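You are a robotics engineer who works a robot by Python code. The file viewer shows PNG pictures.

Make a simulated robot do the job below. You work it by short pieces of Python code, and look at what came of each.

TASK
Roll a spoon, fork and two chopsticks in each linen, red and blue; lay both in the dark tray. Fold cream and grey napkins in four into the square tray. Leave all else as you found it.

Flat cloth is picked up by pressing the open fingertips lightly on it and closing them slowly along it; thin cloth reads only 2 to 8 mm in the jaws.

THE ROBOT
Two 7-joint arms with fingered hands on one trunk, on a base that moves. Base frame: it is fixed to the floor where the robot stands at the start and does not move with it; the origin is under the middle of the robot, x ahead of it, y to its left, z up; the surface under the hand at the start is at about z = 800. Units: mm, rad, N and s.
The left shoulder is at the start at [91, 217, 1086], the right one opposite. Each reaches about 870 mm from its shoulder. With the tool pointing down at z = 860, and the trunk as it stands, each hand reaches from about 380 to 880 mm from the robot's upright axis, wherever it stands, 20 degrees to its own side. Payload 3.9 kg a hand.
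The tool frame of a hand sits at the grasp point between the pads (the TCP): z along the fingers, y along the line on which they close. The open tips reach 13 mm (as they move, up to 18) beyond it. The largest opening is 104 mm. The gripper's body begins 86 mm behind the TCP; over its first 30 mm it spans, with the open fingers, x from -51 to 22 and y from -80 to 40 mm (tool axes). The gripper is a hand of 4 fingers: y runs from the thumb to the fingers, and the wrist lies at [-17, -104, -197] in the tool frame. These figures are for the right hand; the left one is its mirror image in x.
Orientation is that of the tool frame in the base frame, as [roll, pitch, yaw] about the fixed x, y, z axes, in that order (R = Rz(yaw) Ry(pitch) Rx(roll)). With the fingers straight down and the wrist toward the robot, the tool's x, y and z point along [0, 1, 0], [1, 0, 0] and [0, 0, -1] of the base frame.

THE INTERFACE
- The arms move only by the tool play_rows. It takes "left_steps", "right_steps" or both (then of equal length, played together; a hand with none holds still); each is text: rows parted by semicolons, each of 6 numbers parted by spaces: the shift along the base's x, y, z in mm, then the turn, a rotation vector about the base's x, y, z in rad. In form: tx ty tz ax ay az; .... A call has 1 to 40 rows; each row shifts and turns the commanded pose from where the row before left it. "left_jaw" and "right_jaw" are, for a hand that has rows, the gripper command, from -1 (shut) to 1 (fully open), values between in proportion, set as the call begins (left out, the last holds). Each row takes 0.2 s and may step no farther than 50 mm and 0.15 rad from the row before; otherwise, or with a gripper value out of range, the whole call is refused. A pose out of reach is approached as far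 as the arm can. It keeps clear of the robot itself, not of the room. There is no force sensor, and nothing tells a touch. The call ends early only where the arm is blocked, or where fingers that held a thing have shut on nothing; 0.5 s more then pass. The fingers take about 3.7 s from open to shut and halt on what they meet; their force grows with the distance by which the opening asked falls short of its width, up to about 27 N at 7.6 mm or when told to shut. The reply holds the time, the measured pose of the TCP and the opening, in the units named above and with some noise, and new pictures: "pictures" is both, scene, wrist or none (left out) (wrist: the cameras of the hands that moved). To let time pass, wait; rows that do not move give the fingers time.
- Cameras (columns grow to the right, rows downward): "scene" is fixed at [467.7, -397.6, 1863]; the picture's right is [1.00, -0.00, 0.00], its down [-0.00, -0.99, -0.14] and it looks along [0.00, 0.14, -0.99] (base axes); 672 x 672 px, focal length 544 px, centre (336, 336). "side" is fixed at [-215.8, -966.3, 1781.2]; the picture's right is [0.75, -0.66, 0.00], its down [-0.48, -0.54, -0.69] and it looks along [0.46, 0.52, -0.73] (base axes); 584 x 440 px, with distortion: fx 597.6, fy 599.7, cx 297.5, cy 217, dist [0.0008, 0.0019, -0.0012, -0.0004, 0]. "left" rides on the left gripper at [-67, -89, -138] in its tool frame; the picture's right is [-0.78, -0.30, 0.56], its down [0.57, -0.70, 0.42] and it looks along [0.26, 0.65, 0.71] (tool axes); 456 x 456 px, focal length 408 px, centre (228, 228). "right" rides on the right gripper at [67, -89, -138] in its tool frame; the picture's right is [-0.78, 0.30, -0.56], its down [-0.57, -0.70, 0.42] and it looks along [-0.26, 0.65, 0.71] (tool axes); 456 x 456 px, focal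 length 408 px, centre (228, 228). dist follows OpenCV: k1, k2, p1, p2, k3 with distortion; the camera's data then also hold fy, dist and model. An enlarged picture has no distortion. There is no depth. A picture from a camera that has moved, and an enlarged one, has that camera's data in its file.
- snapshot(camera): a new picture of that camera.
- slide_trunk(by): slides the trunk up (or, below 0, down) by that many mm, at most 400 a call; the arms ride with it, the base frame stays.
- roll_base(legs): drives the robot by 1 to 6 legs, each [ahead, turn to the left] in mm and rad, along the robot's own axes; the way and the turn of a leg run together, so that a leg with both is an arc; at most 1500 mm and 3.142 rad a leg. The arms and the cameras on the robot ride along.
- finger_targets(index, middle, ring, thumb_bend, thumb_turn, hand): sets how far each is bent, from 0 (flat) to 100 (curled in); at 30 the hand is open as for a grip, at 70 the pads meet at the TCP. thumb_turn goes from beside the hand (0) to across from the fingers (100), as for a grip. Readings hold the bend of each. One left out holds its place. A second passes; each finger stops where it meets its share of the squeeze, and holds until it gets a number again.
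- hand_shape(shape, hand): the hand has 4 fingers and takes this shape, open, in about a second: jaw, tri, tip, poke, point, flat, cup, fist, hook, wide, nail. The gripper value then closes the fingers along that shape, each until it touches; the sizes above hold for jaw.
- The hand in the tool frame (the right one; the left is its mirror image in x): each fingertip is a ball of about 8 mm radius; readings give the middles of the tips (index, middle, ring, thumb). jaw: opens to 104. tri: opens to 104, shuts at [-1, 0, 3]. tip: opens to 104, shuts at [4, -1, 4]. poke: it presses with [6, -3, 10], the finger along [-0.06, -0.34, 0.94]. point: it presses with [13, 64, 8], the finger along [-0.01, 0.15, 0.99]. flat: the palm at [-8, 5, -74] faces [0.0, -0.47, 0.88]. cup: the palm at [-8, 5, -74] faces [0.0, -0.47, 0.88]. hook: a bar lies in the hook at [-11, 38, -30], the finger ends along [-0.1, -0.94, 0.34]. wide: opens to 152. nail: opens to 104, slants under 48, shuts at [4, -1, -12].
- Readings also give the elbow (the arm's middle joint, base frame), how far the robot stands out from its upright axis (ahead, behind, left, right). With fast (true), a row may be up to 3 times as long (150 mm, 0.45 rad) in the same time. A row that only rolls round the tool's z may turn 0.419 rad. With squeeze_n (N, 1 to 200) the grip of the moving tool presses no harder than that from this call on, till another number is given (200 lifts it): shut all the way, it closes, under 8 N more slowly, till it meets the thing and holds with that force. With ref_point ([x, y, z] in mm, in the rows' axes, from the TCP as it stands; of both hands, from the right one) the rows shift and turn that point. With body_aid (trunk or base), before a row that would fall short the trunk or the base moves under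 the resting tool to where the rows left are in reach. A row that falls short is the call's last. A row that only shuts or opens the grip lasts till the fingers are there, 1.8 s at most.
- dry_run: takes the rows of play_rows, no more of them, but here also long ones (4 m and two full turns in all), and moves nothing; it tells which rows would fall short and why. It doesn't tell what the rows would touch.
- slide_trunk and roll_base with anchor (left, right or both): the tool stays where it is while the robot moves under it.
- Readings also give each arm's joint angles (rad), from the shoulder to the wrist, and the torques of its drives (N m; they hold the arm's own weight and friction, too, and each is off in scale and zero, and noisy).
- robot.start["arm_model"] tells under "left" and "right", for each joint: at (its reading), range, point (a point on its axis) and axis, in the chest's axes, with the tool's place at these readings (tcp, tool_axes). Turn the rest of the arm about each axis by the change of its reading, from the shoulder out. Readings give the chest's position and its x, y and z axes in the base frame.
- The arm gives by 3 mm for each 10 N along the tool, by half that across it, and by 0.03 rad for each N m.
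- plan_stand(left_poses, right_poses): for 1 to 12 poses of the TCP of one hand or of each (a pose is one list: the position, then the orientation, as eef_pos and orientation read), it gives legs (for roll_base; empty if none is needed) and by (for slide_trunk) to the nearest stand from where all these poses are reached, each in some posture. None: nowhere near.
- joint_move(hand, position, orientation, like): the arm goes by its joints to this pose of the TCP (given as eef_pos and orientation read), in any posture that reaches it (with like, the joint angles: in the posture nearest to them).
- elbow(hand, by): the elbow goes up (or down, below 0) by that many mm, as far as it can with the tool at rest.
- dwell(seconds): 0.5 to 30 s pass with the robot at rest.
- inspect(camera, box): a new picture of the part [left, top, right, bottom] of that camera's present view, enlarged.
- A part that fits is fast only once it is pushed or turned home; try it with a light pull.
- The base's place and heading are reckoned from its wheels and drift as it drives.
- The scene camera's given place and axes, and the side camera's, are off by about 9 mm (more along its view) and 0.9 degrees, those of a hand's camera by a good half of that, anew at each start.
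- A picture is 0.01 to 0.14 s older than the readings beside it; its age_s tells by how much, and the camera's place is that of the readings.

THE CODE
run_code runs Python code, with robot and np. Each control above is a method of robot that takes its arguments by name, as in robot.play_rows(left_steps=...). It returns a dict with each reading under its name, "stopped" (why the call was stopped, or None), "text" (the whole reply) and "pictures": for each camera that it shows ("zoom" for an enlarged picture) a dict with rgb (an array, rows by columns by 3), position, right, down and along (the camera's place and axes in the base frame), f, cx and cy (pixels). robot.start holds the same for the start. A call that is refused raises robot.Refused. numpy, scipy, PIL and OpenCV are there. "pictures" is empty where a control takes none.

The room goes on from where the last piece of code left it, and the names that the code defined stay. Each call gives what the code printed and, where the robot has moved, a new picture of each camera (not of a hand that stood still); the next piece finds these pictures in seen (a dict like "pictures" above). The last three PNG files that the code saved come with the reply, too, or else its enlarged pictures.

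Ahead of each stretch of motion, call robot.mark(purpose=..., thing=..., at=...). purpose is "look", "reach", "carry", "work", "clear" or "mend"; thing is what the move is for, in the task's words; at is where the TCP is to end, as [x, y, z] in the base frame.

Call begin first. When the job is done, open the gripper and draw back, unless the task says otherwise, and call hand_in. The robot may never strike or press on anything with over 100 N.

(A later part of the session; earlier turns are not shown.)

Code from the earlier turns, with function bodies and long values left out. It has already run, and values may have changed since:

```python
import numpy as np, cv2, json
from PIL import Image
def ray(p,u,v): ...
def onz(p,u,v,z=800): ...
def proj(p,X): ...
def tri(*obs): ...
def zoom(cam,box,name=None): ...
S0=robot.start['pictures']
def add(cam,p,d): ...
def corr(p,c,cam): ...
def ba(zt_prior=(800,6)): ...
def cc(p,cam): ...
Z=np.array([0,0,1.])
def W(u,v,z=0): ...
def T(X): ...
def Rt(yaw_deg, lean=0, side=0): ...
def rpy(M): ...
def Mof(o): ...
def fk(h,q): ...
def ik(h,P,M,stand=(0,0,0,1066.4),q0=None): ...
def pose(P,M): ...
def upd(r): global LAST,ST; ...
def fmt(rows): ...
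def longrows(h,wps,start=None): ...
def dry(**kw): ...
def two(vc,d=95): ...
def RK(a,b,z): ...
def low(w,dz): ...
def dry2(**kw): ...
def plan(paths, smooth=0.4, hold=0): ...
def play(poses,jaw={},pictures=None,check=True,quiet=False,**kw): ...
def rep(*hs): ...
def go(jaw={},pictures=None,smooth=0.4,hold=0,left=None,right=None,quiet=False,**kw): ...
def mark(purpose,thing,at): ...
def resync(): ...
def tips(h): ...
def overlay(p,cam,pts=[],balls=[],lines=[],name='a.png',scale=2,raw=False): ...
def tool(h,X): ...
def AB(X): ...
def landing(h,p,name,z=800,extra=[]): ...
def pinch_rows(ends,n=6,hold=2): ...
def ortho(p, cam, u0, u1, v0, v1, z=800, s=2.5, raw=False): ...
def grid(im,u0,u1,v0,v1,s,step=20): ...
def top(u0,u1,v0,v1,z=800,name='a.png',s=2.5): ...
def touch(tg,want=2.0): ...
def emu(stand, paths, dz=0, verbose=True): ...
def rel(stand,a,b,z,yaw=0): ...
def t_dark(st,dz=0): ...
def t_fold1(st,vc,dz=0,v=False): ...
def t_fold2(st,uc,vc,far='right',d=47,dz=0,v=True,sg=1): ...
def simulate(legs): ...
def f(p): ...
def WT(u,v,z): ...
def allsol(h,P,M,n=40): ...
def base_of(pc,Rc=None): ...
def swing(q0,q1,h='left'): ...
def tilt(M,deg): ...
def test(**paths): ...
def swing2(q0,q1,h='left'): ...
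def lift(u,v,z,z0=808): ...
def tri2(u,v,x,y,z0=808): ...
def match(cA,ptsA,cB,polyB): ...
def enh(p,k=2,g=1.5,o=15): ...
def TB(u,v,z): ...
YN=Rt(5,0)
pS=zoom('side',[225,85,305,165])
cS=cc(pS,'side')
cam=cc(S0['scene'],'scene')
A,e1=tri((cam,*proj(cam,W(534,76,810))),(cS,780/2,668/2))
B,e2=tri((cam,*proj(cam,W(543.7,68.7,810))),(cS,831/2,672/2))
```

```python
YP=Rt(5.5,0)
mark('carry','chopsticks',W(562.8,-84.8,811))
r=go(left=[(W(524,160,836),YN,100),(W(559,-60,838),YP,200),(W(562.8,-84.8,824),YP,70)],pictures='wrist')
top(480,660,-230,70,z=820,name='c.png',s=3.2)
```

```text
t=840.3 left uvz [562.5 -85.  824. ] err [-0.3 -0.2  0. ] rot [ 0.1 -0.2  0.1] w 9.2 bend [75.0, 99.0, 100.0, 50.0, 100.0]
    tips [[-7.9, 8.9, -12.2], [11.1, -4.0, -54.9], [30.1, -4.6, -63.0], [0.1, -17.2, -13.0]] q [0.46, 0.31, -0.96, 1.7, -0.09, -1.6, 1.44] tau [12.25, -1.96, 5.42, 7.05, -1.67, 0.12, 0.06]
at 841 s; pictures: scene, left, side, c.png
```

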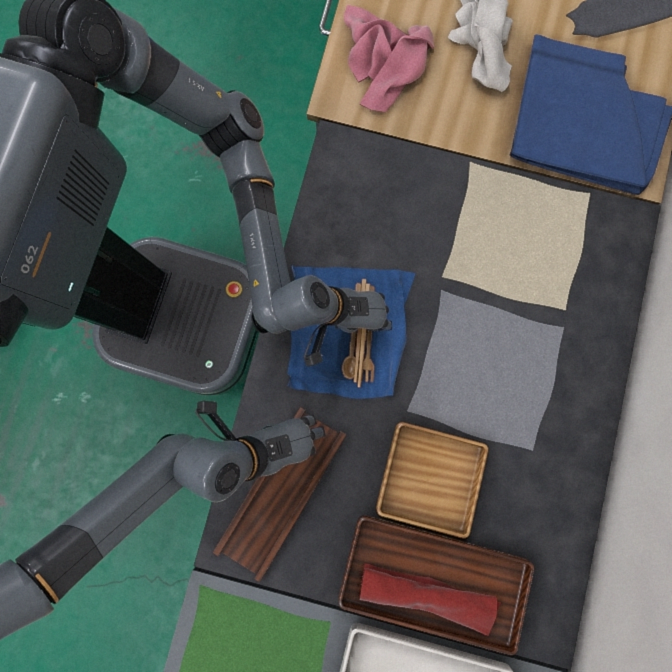

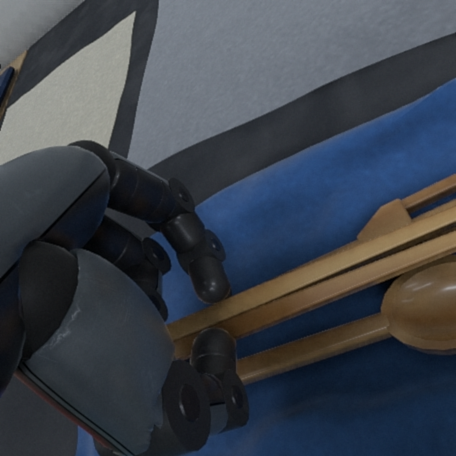

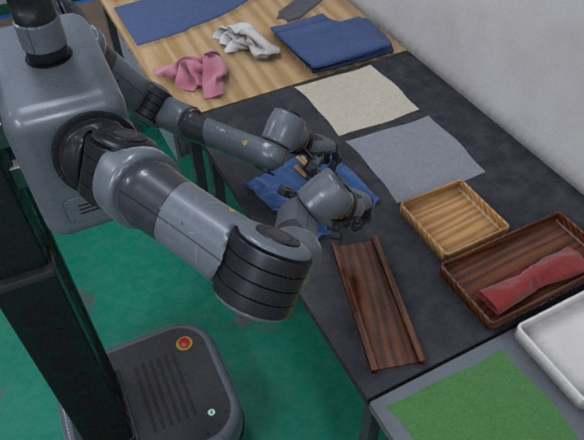

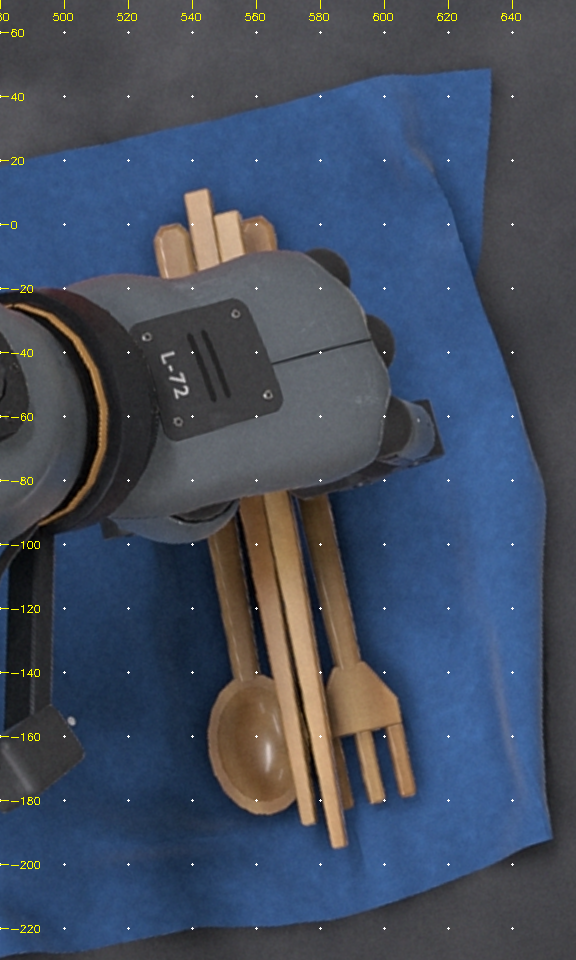

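```python
r=go(left=[(W(563,-84.5,811),YP,25)],quiet=True)
r=go(left=[(W(563,-84.5,811),YP,-0.8),(W(563,-84,835),YP,70)],jaw={'left':22},quiet=True)
AB=np.radians(9.5); NB=W(np.cos(AB),np.sin(AB),0); AXB=W(-np.sin(AB),np.cos(AB),0); CB=W(563,-90,0)
OFFS={'left':W(-1,-5,0),'right':W(-1.5,-1,0)}
def Bp(h,n,a,z): return CB+NB*n+AXB*a+Z*z+OFFS[h]
def Bi(X): X=np.array(X)-CB; return np.stack([X@NB,X@AXB,X@Z],-1)
YB=Rt(-6.5,-0.4)
mark('reach','blue linen',Bp('left',66,108,838))
r=go(left=[(Bp('left',25,40,862),Rt(-1),150),(Bp('left',60,108,862),YB,150)],right=[(W(570,-250,885),Rt(4),200),(Bp('right',64,-103,862),YB,160)],jaw={'right':20},quiet=True)
r=upd(robot.hand_shape(shape='tri',hand='left'))
r=go(left=[(Bp('left',66,108,836),YB,-2.6)],right=[(Bp('right',66,-103,836),YB,-2.6)],jaw={'left':25},pictures='wrist',squeeze_n=20)
landing('right',r['pictures']['right'],'b.png',z=803); landing('left',r['pictures']['left'],'a.png',z=803)
top(380,700,-250,90,z=810,name='c.png',s=2.6)
```

```text
t=854.7 left uvz [609.8  22.3 836.7] err [ 0.5 -0.1  0.7] rot [-0.1  0.  -0. ] w 25.6 bend [60.0, 61.0, 95.0, 59.0, 100.0]
    tips [[-9.1, 20.4, 4.0], [11.4, 19.7, 3.9], [30.9, -7.1, -54.3], [0.0, -20.9, 1.8]] q [0.41, 0.58, -0.76, 1.8, 0.14, -1.35, 1.11] tau [12.93, 1.73, 6.67, 6.06, -1.57, 0.31, 0.04]
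t=854.7 right uvz [ 644.6 -181.4  836.4] err [1.  0.3 0.4] rot [ 0.1 -0.2 -0.1] w 19.2 bend [62.0, 62.0, 95.0, 63.0, 100.0]
    tips [[8.3, 17.6, 3.2], [-11.2, 17.9, 4.6], [-30.2, -6.3, -54.7], [-0.3, -18.6, 4.0]] q [1.18, 0.81, -1.63, 1.67, 0.57, -0.84, 1.43] tau [16.86, 4.71, 8.76, 0.94, -1.13, 0.01, 0.11]
right tips uvz [[660.5501810115169, -170.28714320454472, 833.1533965996255], [664.033167228263, -189.47294569308872, 831.7133306690058], [626.2437402696595, -184.69672205510108, 832.4662568940115]]
left tips uvz [[631.3547646264085, 16.709970589086435, 832.5634349485922], [627.2886645505353, 36.815012100433435, 832.6277466893437], [589.1368188226857, 18.89137021074101, 835.058740101187]]
at 855 s; pictures: scene, right, left, side, b.png, a.png, c.png
```

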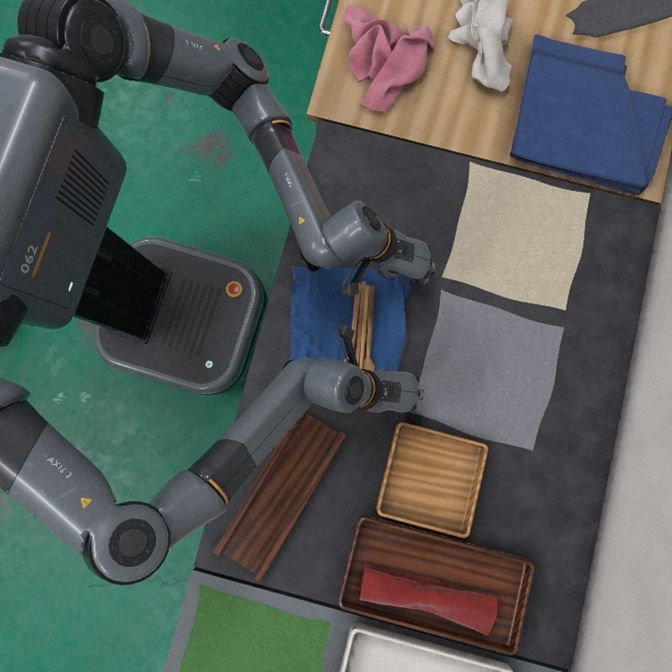

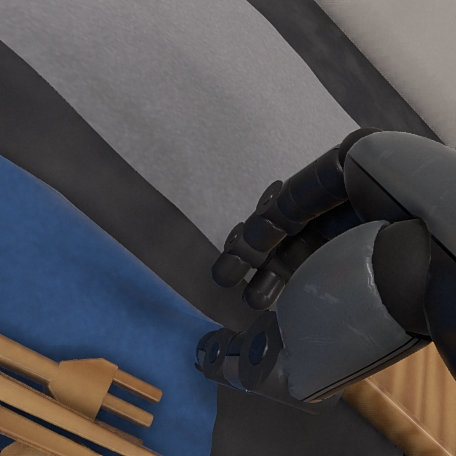

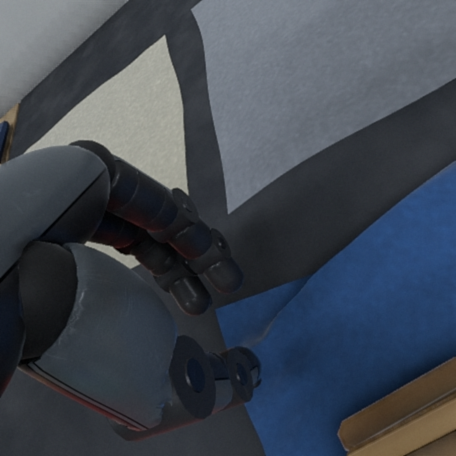

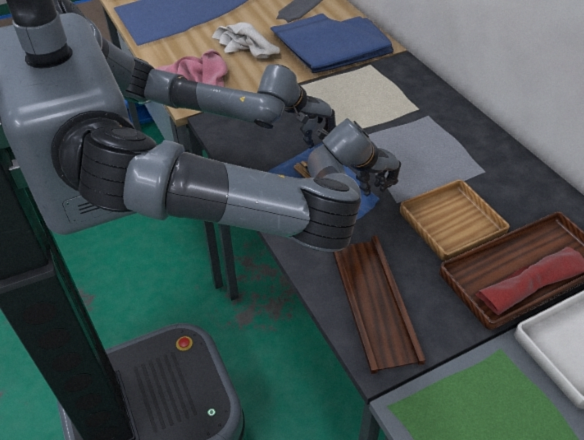

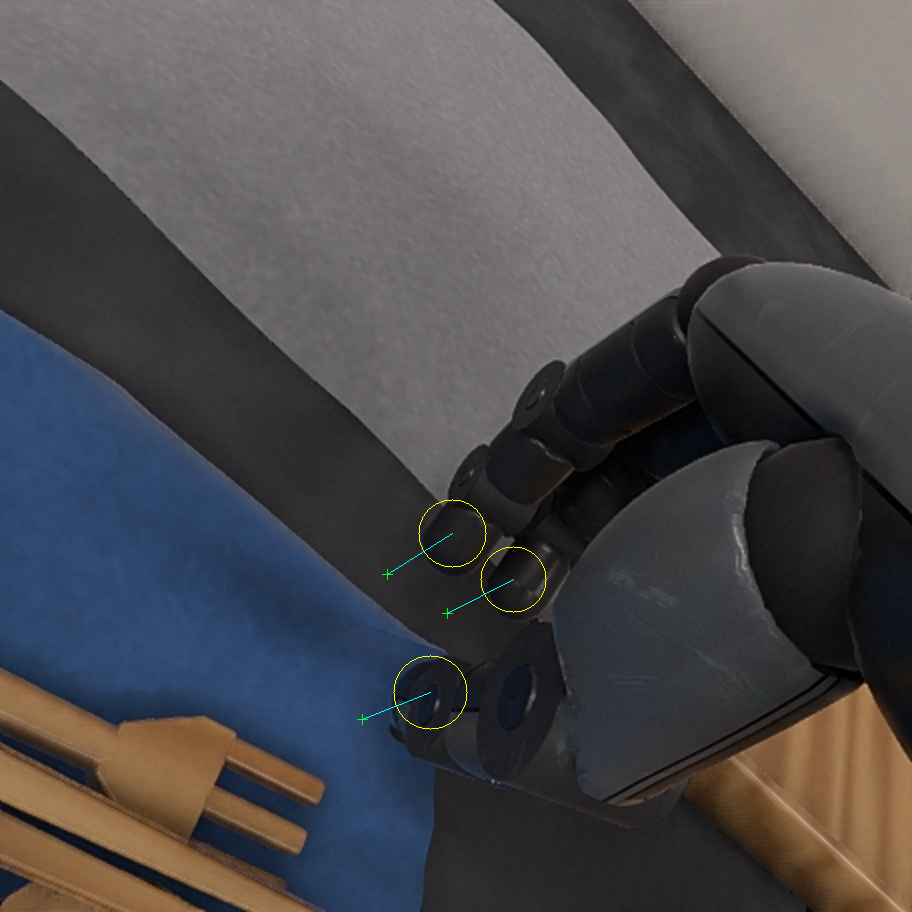

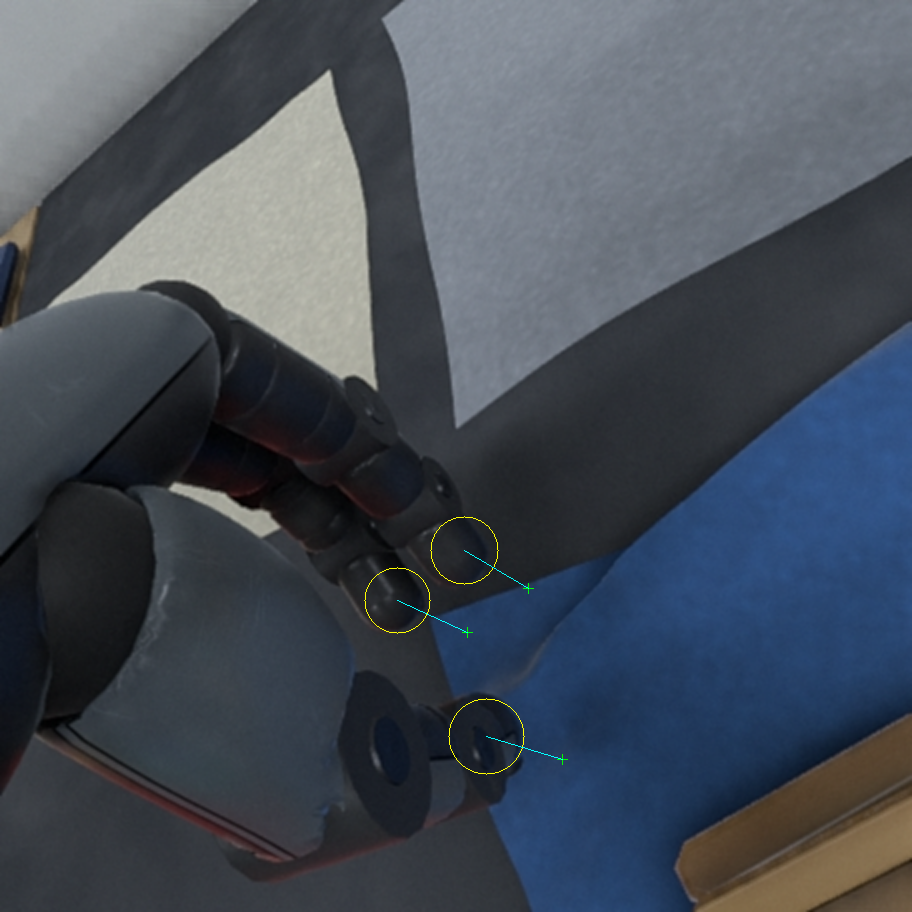

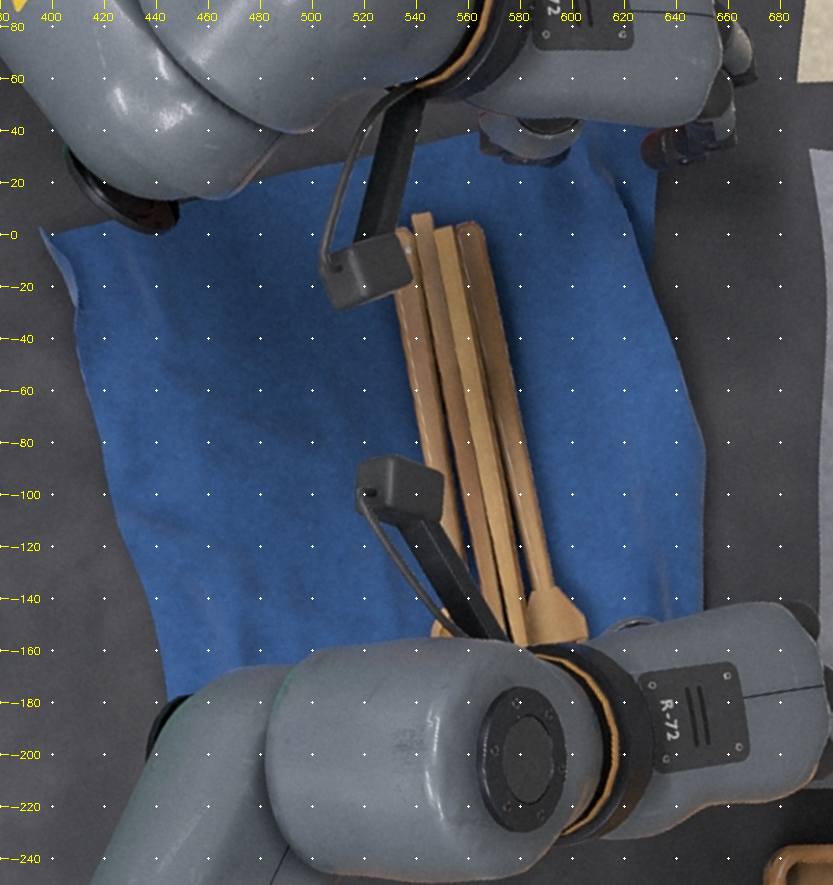

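```python
def touchP(tg,want=2.0): touch({h:(*T(P),M) for h,(P,M) in tg.items()},want)
mark('reach','blue linen',Bp('right',66,-98,811))
touchP({'left':(Bp('left',62.5,108,811),YB),'right':(Bp('right',65,-98,811),YB)})
r=play(pinch_rows({'left':-9*NB,'right':-6*NB},n=4,hold=2),jaw={'left':0,'right':0},squeeze_n=20,check=False)
mark('work','blue linen',Bp('right',56,-99,832))
r=go(left=[(Bp('left',55,108,820),YB,35),(Bp('left',52,109,832),YB,45)],right=[(Bp('right',60,-98,820),YB,35),(Bp('right',57,-100,832),YB,45)],pictures='wrist')
Image.fromarray(np.hstack([enh(r['pictures'][h],1,1.4,5) for h in('left','right')])).resize((1596,798),Image.LANCZOS).save('a.png')
pS=zoom('side',[295,135,395,235]); Image.fromarray(enh(pS,2,1.3,5)).save('b.png')
top(380,700,-250,90,z=810,name='c.png',s=2.6)
```

```text
give {'left': 2.7, 'right': 0.9} {'left': 811.0, 'right': 811.0}
give {'left': 2.6, 'right': 1.4} {'left': 811.0, 'right': 809.4}
give {'left': 2.3, 'right': 2.9} {'left': 811.0, 'right': 808.3}
t=858.9 left uvz [596.6  20.6 812.7] err [-0.3  0.2  1.7] rot [-0.2 -0.1  0.1] w 5.6 bend [70.0, 71.0, 100.0, 69.0, 100.0]
    tips [[-8.5, 10.4, 2.9], [11.5, 4.6, 2.5], [30.2, -5.1, -64.2], [-0.8, -2.3, -0.1]] q [0.37, 0.59, -0.8, 1.78, 0.09, -1.3, 1.15] tau [11.24, 2.31, 5.7, 6.02, -0.98, -0.09, -0.02]
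t=858.9 right uvz [ 636.6 -176.5  811.8] err [0.7 1.5 3.5] rot [ 0.2 -0.3 -0.1] w 0.0 bend [67.0, 71.0, 97.0, 70.0, 100.0]
    tips [[6.9, 5.1, 4.9], [-11.3, 5.5, 4.1], [-29.8, -7.2, -56.4], [-1.2, -7.0, 4.0]] q [1.14, 0.78, -1.66, 1.64, 0.51, -0.82, 1.48] tau [13.62, 4.2, 5.7, 0.0, -0.47, -0.32, 0.01]
t=860.9 left uvz [596.1  20.7 832.3] err [ 0.8 -0.4  0.3] rot [-0.1  0.1  0. ] w 3.2 bend [70.0, 71.0, 100.0, 70.0, 100.0]
    tips [[-8.5, 10.4, 2.9], [11.5, 4.6, 2.5], [30.2, -5.1, -64.2], [-1.1, -2.7, 0.0]] q [0.38, 0.6, -0.78, 1.84, 0.12, -1.35, 1.13] tau [13.3, 2.02, 6.86, 6.21, -1.52, 0.13, 0.07]
t=860.9 right uvz [ 635.1 -179.4  831.7] err [ 0.8  0.8 -0.3] rot [ 0.1 -0.2 -0.1] w 0.0 bend [67.0, 71.0, 100.0, 70.0, 100.0]
    tips [[6.9, 5.1, 4.9], [-11.3, 5.5, 4.1], [-29.8, -3.9, -64.0], [-1.2, -7.0, 4.0]] q [1.17, 0.82, -1.64, 1.7, 0.55, -0.85, 1.46] tau [17.07, 4.87, 8.78, 0.61, -1.03, 0.01, 0.05]
at 863 s; pictures: scene, right, left, side, a.png, b.png, c.png
```

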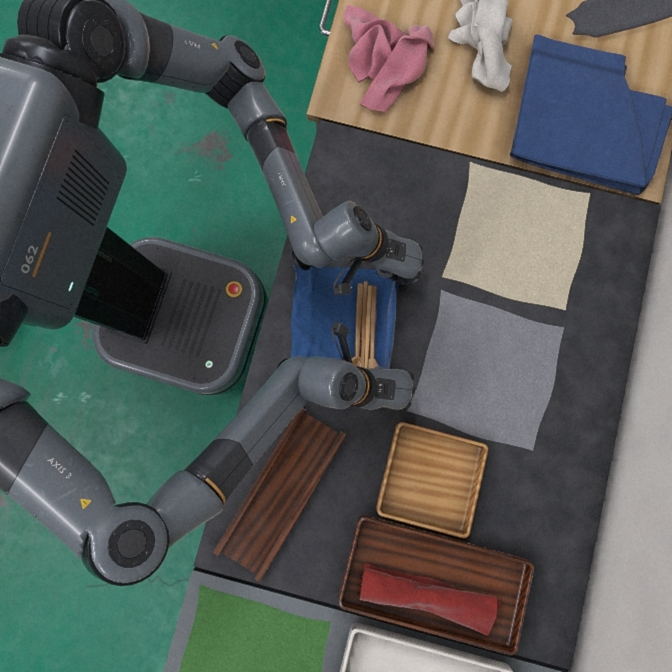

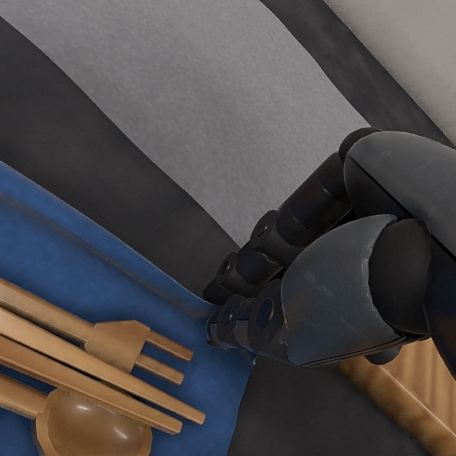

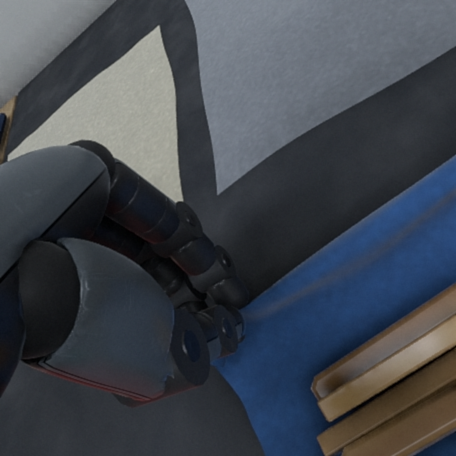

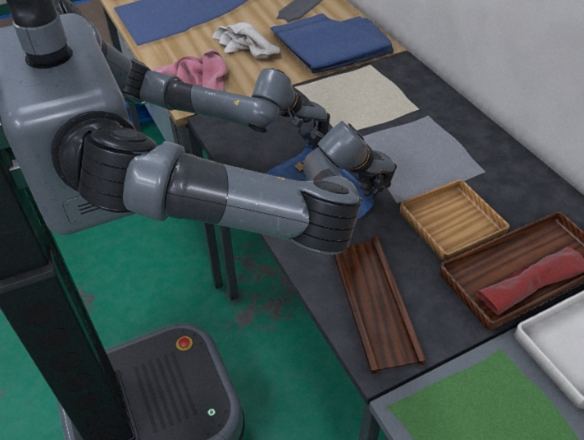

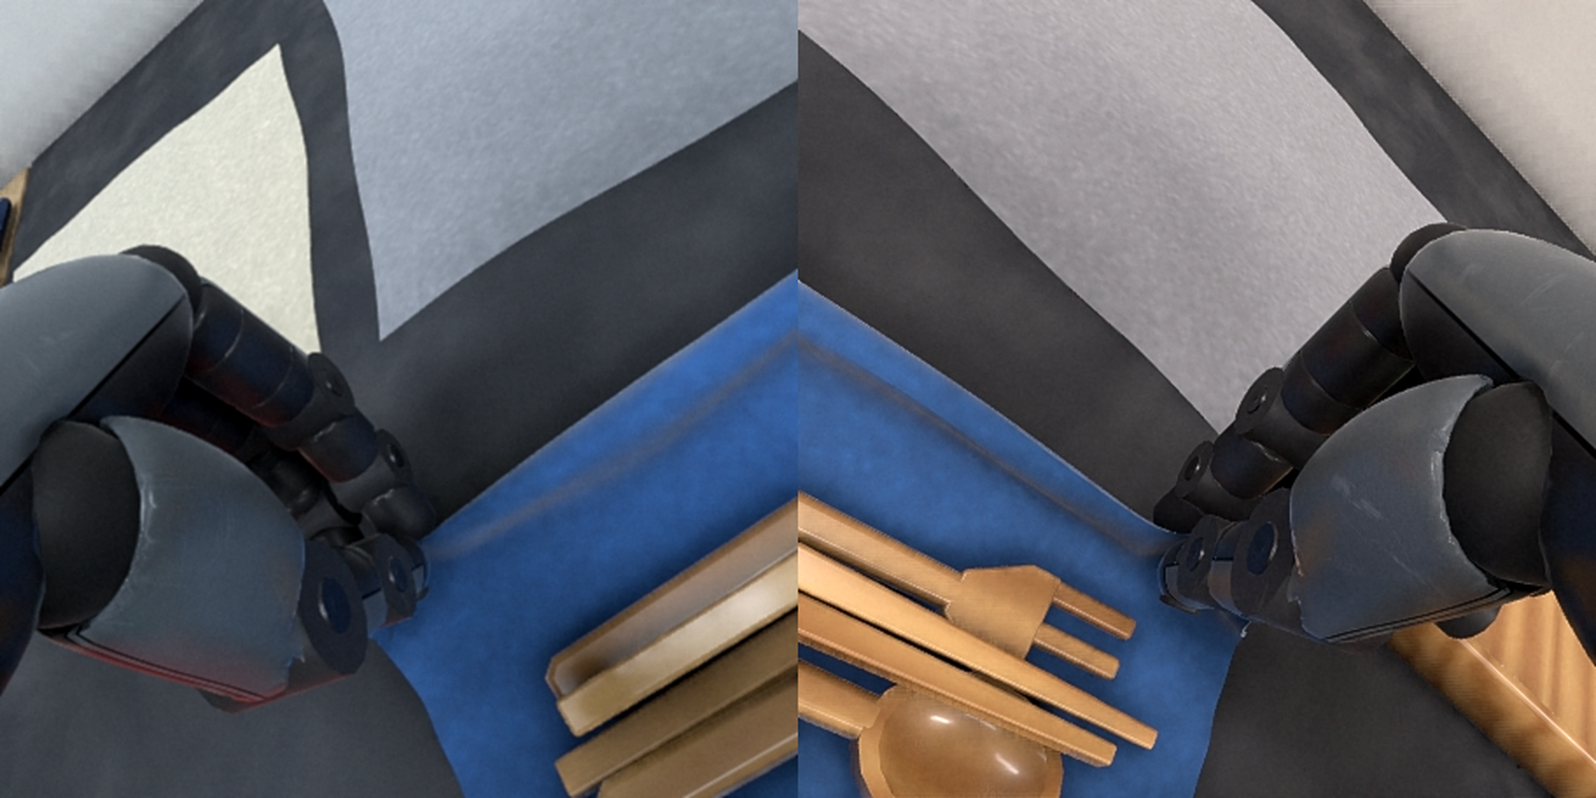

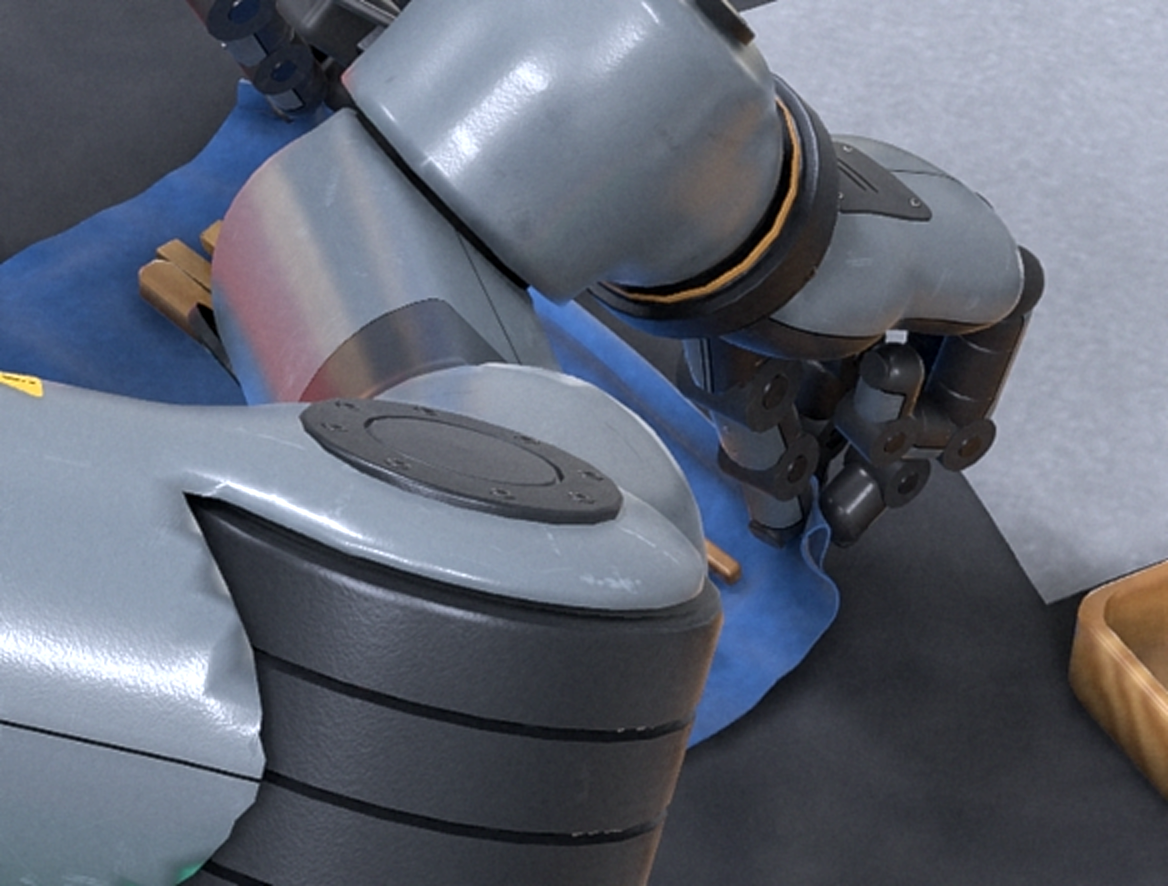

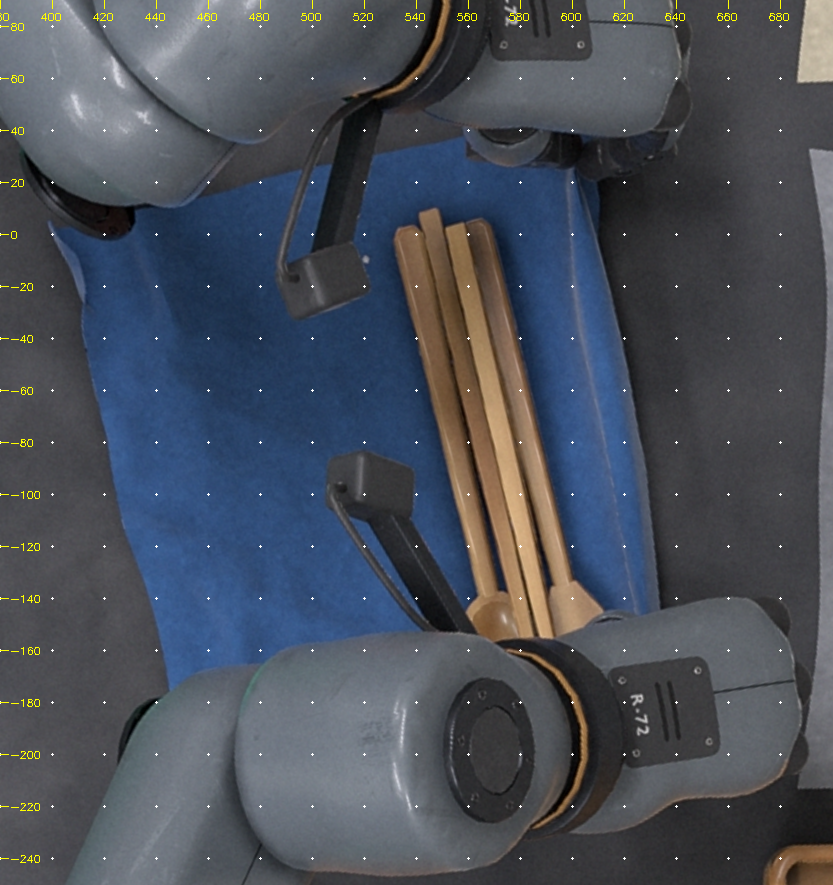

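```python
lp=[(44,843),(28,849),(10,847),(-4,838)]; rp=[(54,845),(41,853),(23,852),(6,843)]
mark('work','blue linen',Bp('right',6,-100,843))
r=go(left=[(Bp('left',n,109,z),YB,50) for n,z in lp],right=[(Bp('right',n,-100,z),YB,50) for n,z in rp],pictures='wrist',squeeze_n=12)
Image.fromarray(np.hstack([enh(r['pictures'][h],1,1.4,5) for h in('left','right')])).resize((1596,798),Image.LANCZOS).save('a.png')
pS=zoom('side',[295,135,395,235]); Image.fromarray(enh(pS,2,1.3,5)).save('b.png')
top(380,700,-250,90,z=815,name='c.png',s=2.6)
```

```text
t=865.8 left uvz [540.4  11.3 838.4] err [ 0.4 -0.5  0.4] rot [-0.1 -0.   0.1] w 1.6 bend [69.0, 71.0, 100.0, 72.0, 100.0]
    tips [[-8.4, 8.9, 4.2], [11.5, 4.7, 2.9], [30.2, -5.1, -64.2], [-1.5, -2.5, 0.9]] q [0.26, 0.62, -0.8, 2.02, 0.03, -1.44, 1.18] tau [11.01, 1.78, 6.23, 6.58, -1.43, 0.11, -0.01]
t=865.8 right uvz [ 584.5 -187.9  843.4] err [0.6 0.8 0.4] rot [ 0.1  0.1 -0.1] w 0.0 bend [67.0, 71.0, 100.0, 70.0, 100.0]
    tips [[6.9, 5.1, 4.9], [-11.3, 5.5, 4.1], [-29.8, -3.9, -64.0], [-1.2, -7.0, 4.0]] q [1.14, 0.94, -1.65, 1.92, 0.47, -0.93, 1.53] tau [14.66, 4.98, 8.04, 1.32, -1.09, -0.08, 0.12]
at 868 s; pictures: scene, right, left, side, a.png, b.png, c.png
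```

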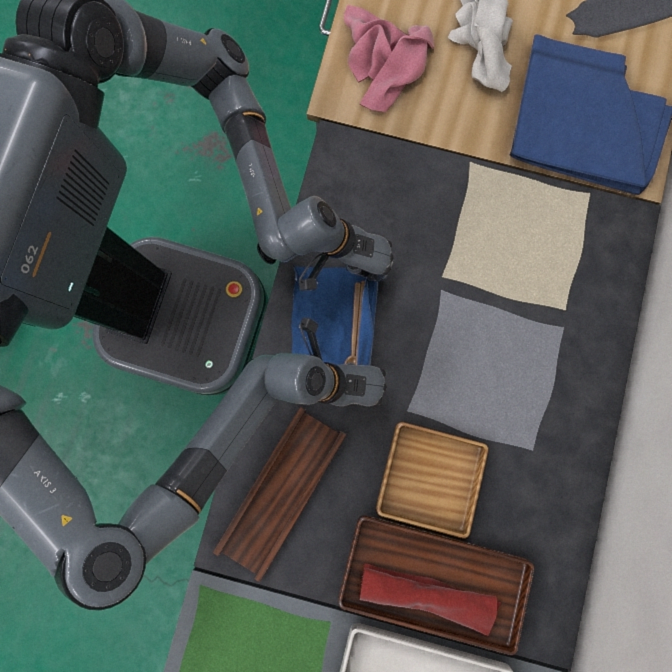

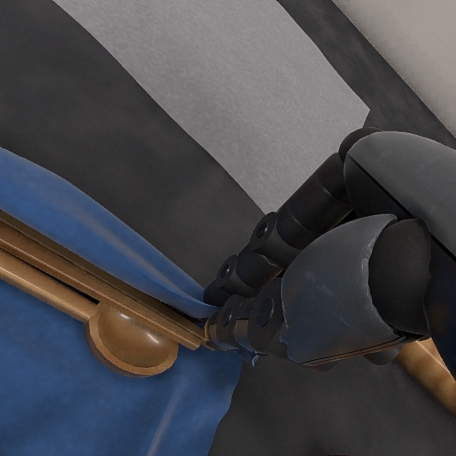

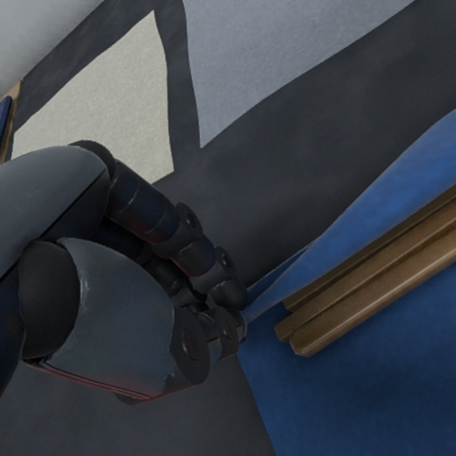

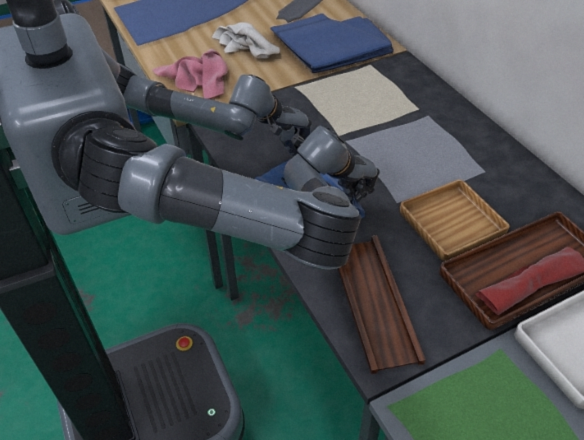

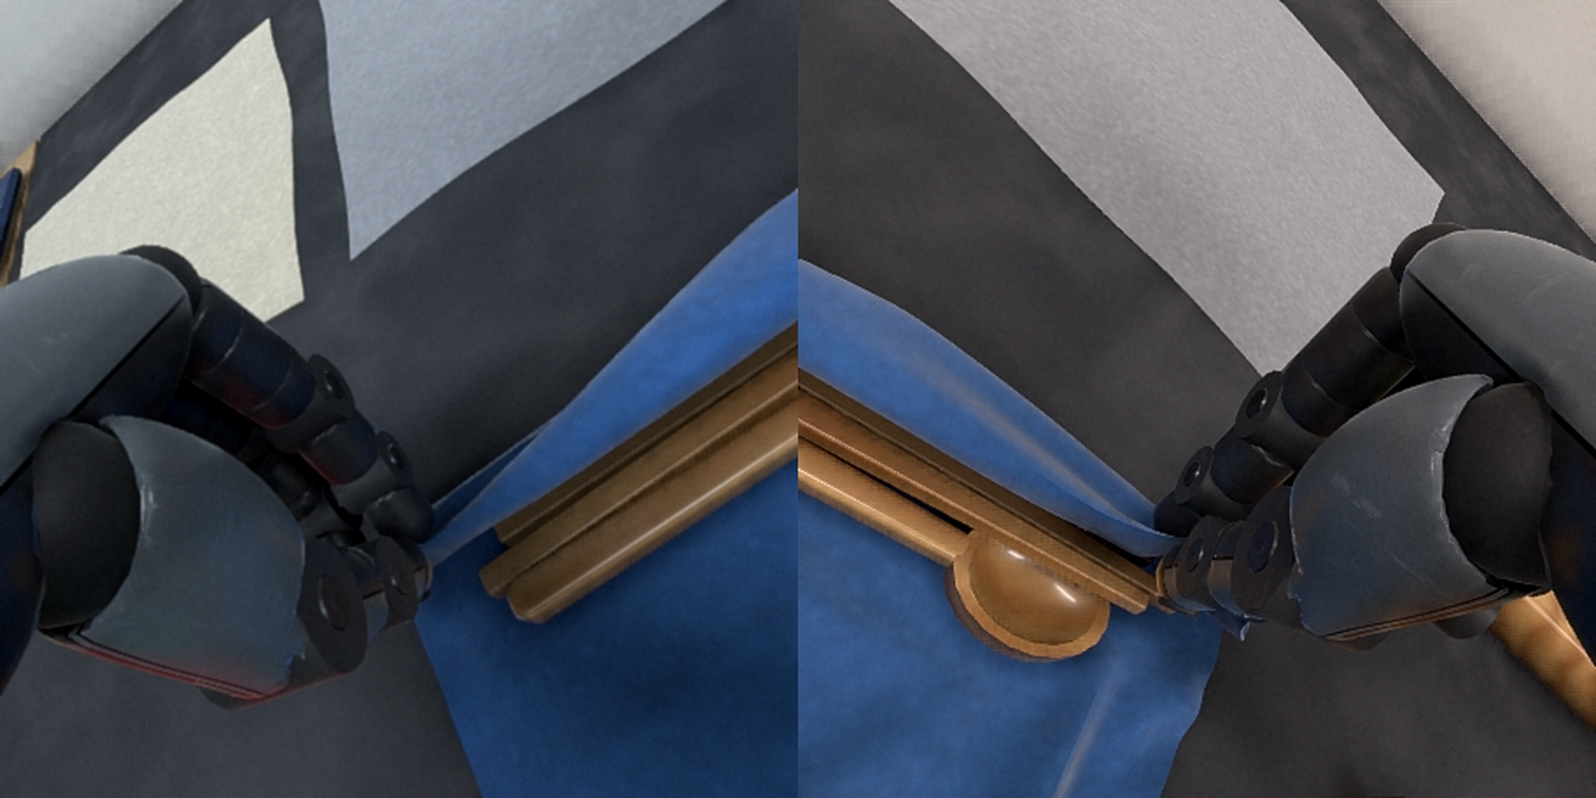

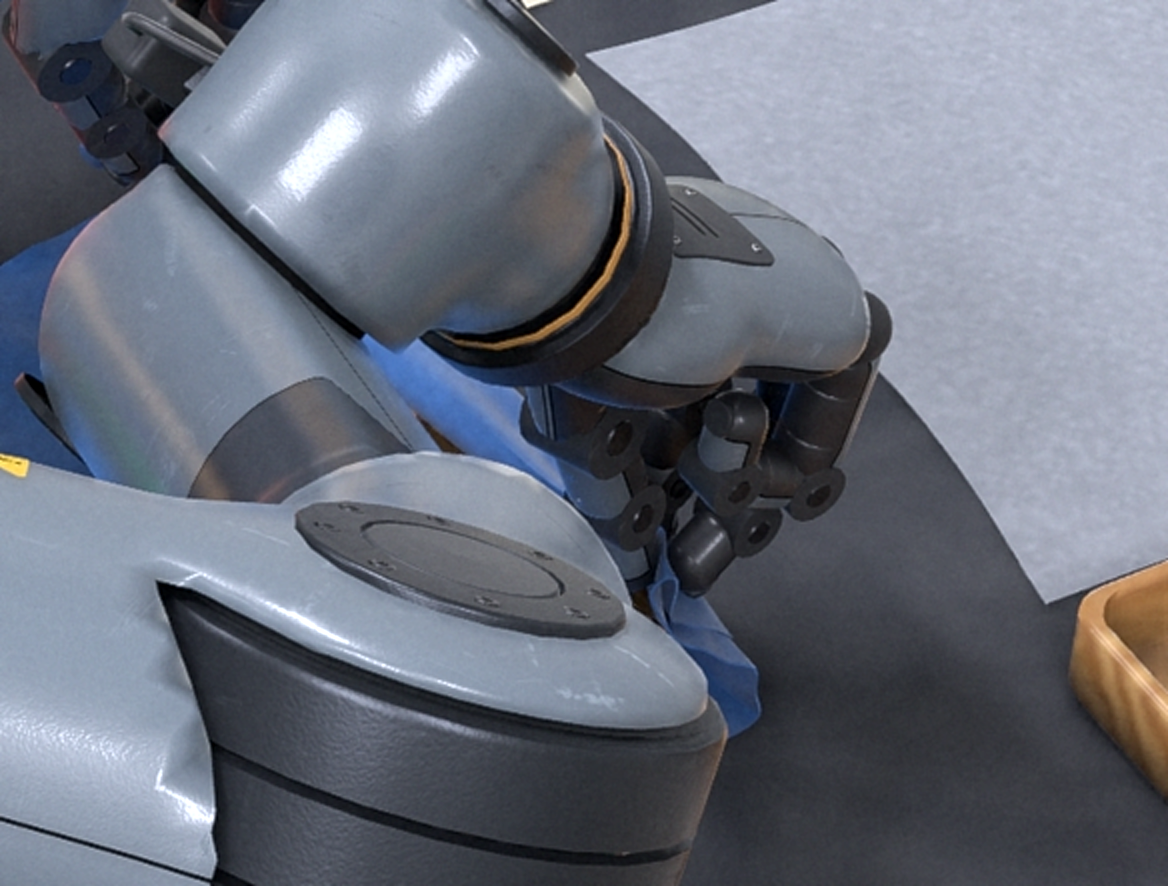

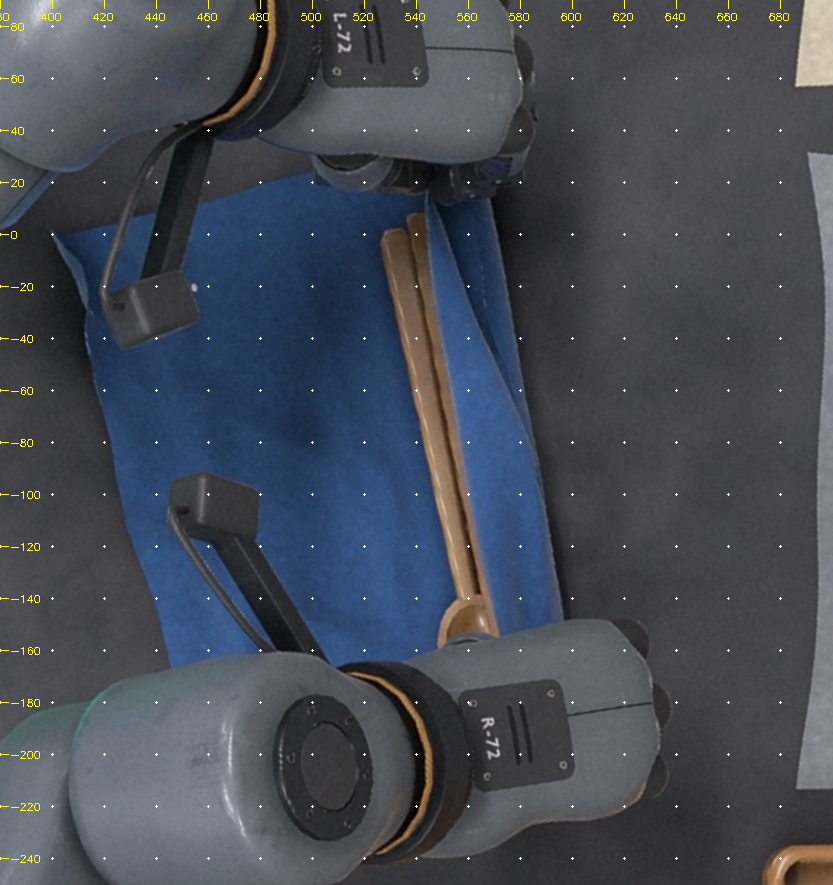

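```python
lp=[(Bp('left',-12,109,829),YB,-0.6),(Bp('left',-44,109,829),YB,35),(Bp('left',-75,104,850),YB,100),(Bp('left',-116,95,838),YB,120)]
rp=[(Bp('right',-4,-100,837),YB,-0.6),(Bp('right',-38,-100,836),YB,35),(Bp('right',-68,-96,852),YB,100),(Bp('right',-106,-90,838),YB,120)]
if test(left=lp+[(Bp('left',-116,95,810),YB,100)],right=rp+[(Bp('right',-106,-90,810),YB,100)]):
    mark('work','blue linen',rp[1][0])
    r=go(left=[(Bp('left',-9,109,830),YB,35)],right=[(Bp('right',-1,-100,837),YB,35)],quiet=True)
    r=go(left=lp,right=rp,jaw={'left':32,'right':32},pictures='wrist')
    landing('right',r['pictures']['right'],'b.png',z=802); landing('left',r['pictures']['left'],'a.png',z=802)
    top(380,700,-250,90,z=812,name='c.png',s=2.6)
```

```text
15 every row is in reach
t=878.2 left uvz [431.9 -21.2 837.5] err [-0.  -0.7 -0.5] rot [-0.3 -0.1  0.2] w 32.8 bend [58.0, 58.0, 95.0, 58.0, 100.0]
    tips [[-9.2, 23.8, 2.8], [10.9, 23.9, 4.3], [29.9, -7.2, -54.5], [0.0, -24.7, 3.1]] q [0.09, 0.64, -0.98, 2.26, -0.2, -1.57, 1.3] tau [7.73, 0.94, 4.65, 7.49, -1.51, 0.18, -0.06]
t=878.2 right uvz [ 472.2 -196.3  837.7] err [ 0.4  1.  -0.3] rot [-0.1 -0.  -0.1] w 31.6 bend [58.0, 58.0, 95.0, 58.0, 100.0]
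    tips [[8.8, 22.3, 4.2], [-10.7, 24.0, 3.9], [-30.2, -6.8, -53.7], [-0.1, -24.9, 2.7]] q [1.02, 1.08, -1.72, 2.25, 0.21, -1.1, 1.7] tau [12.09, 4.55, 6.96, 3.14, -1.19, -0.1, 0.08]
right tips uvz [[492.7176640191701, -183.93148635485613, 833.3354848676264], [497.58900334181556, -202.88913942437756, 833.6632703146986], [447.6217540139148, -200.43342255722018, 835.1644196316429]]
left tips uvz [[456.86316980624036, -26.256472259817645, 834.5984097210688], [453.5637725781315, -6.438407471219433, 832.9772107924761], [407.50540430790613, -25.367805754031473, 834.5629575991813]]
at 880 s; pictures: scene, right, left, side, b.png, a.png, c.png
```

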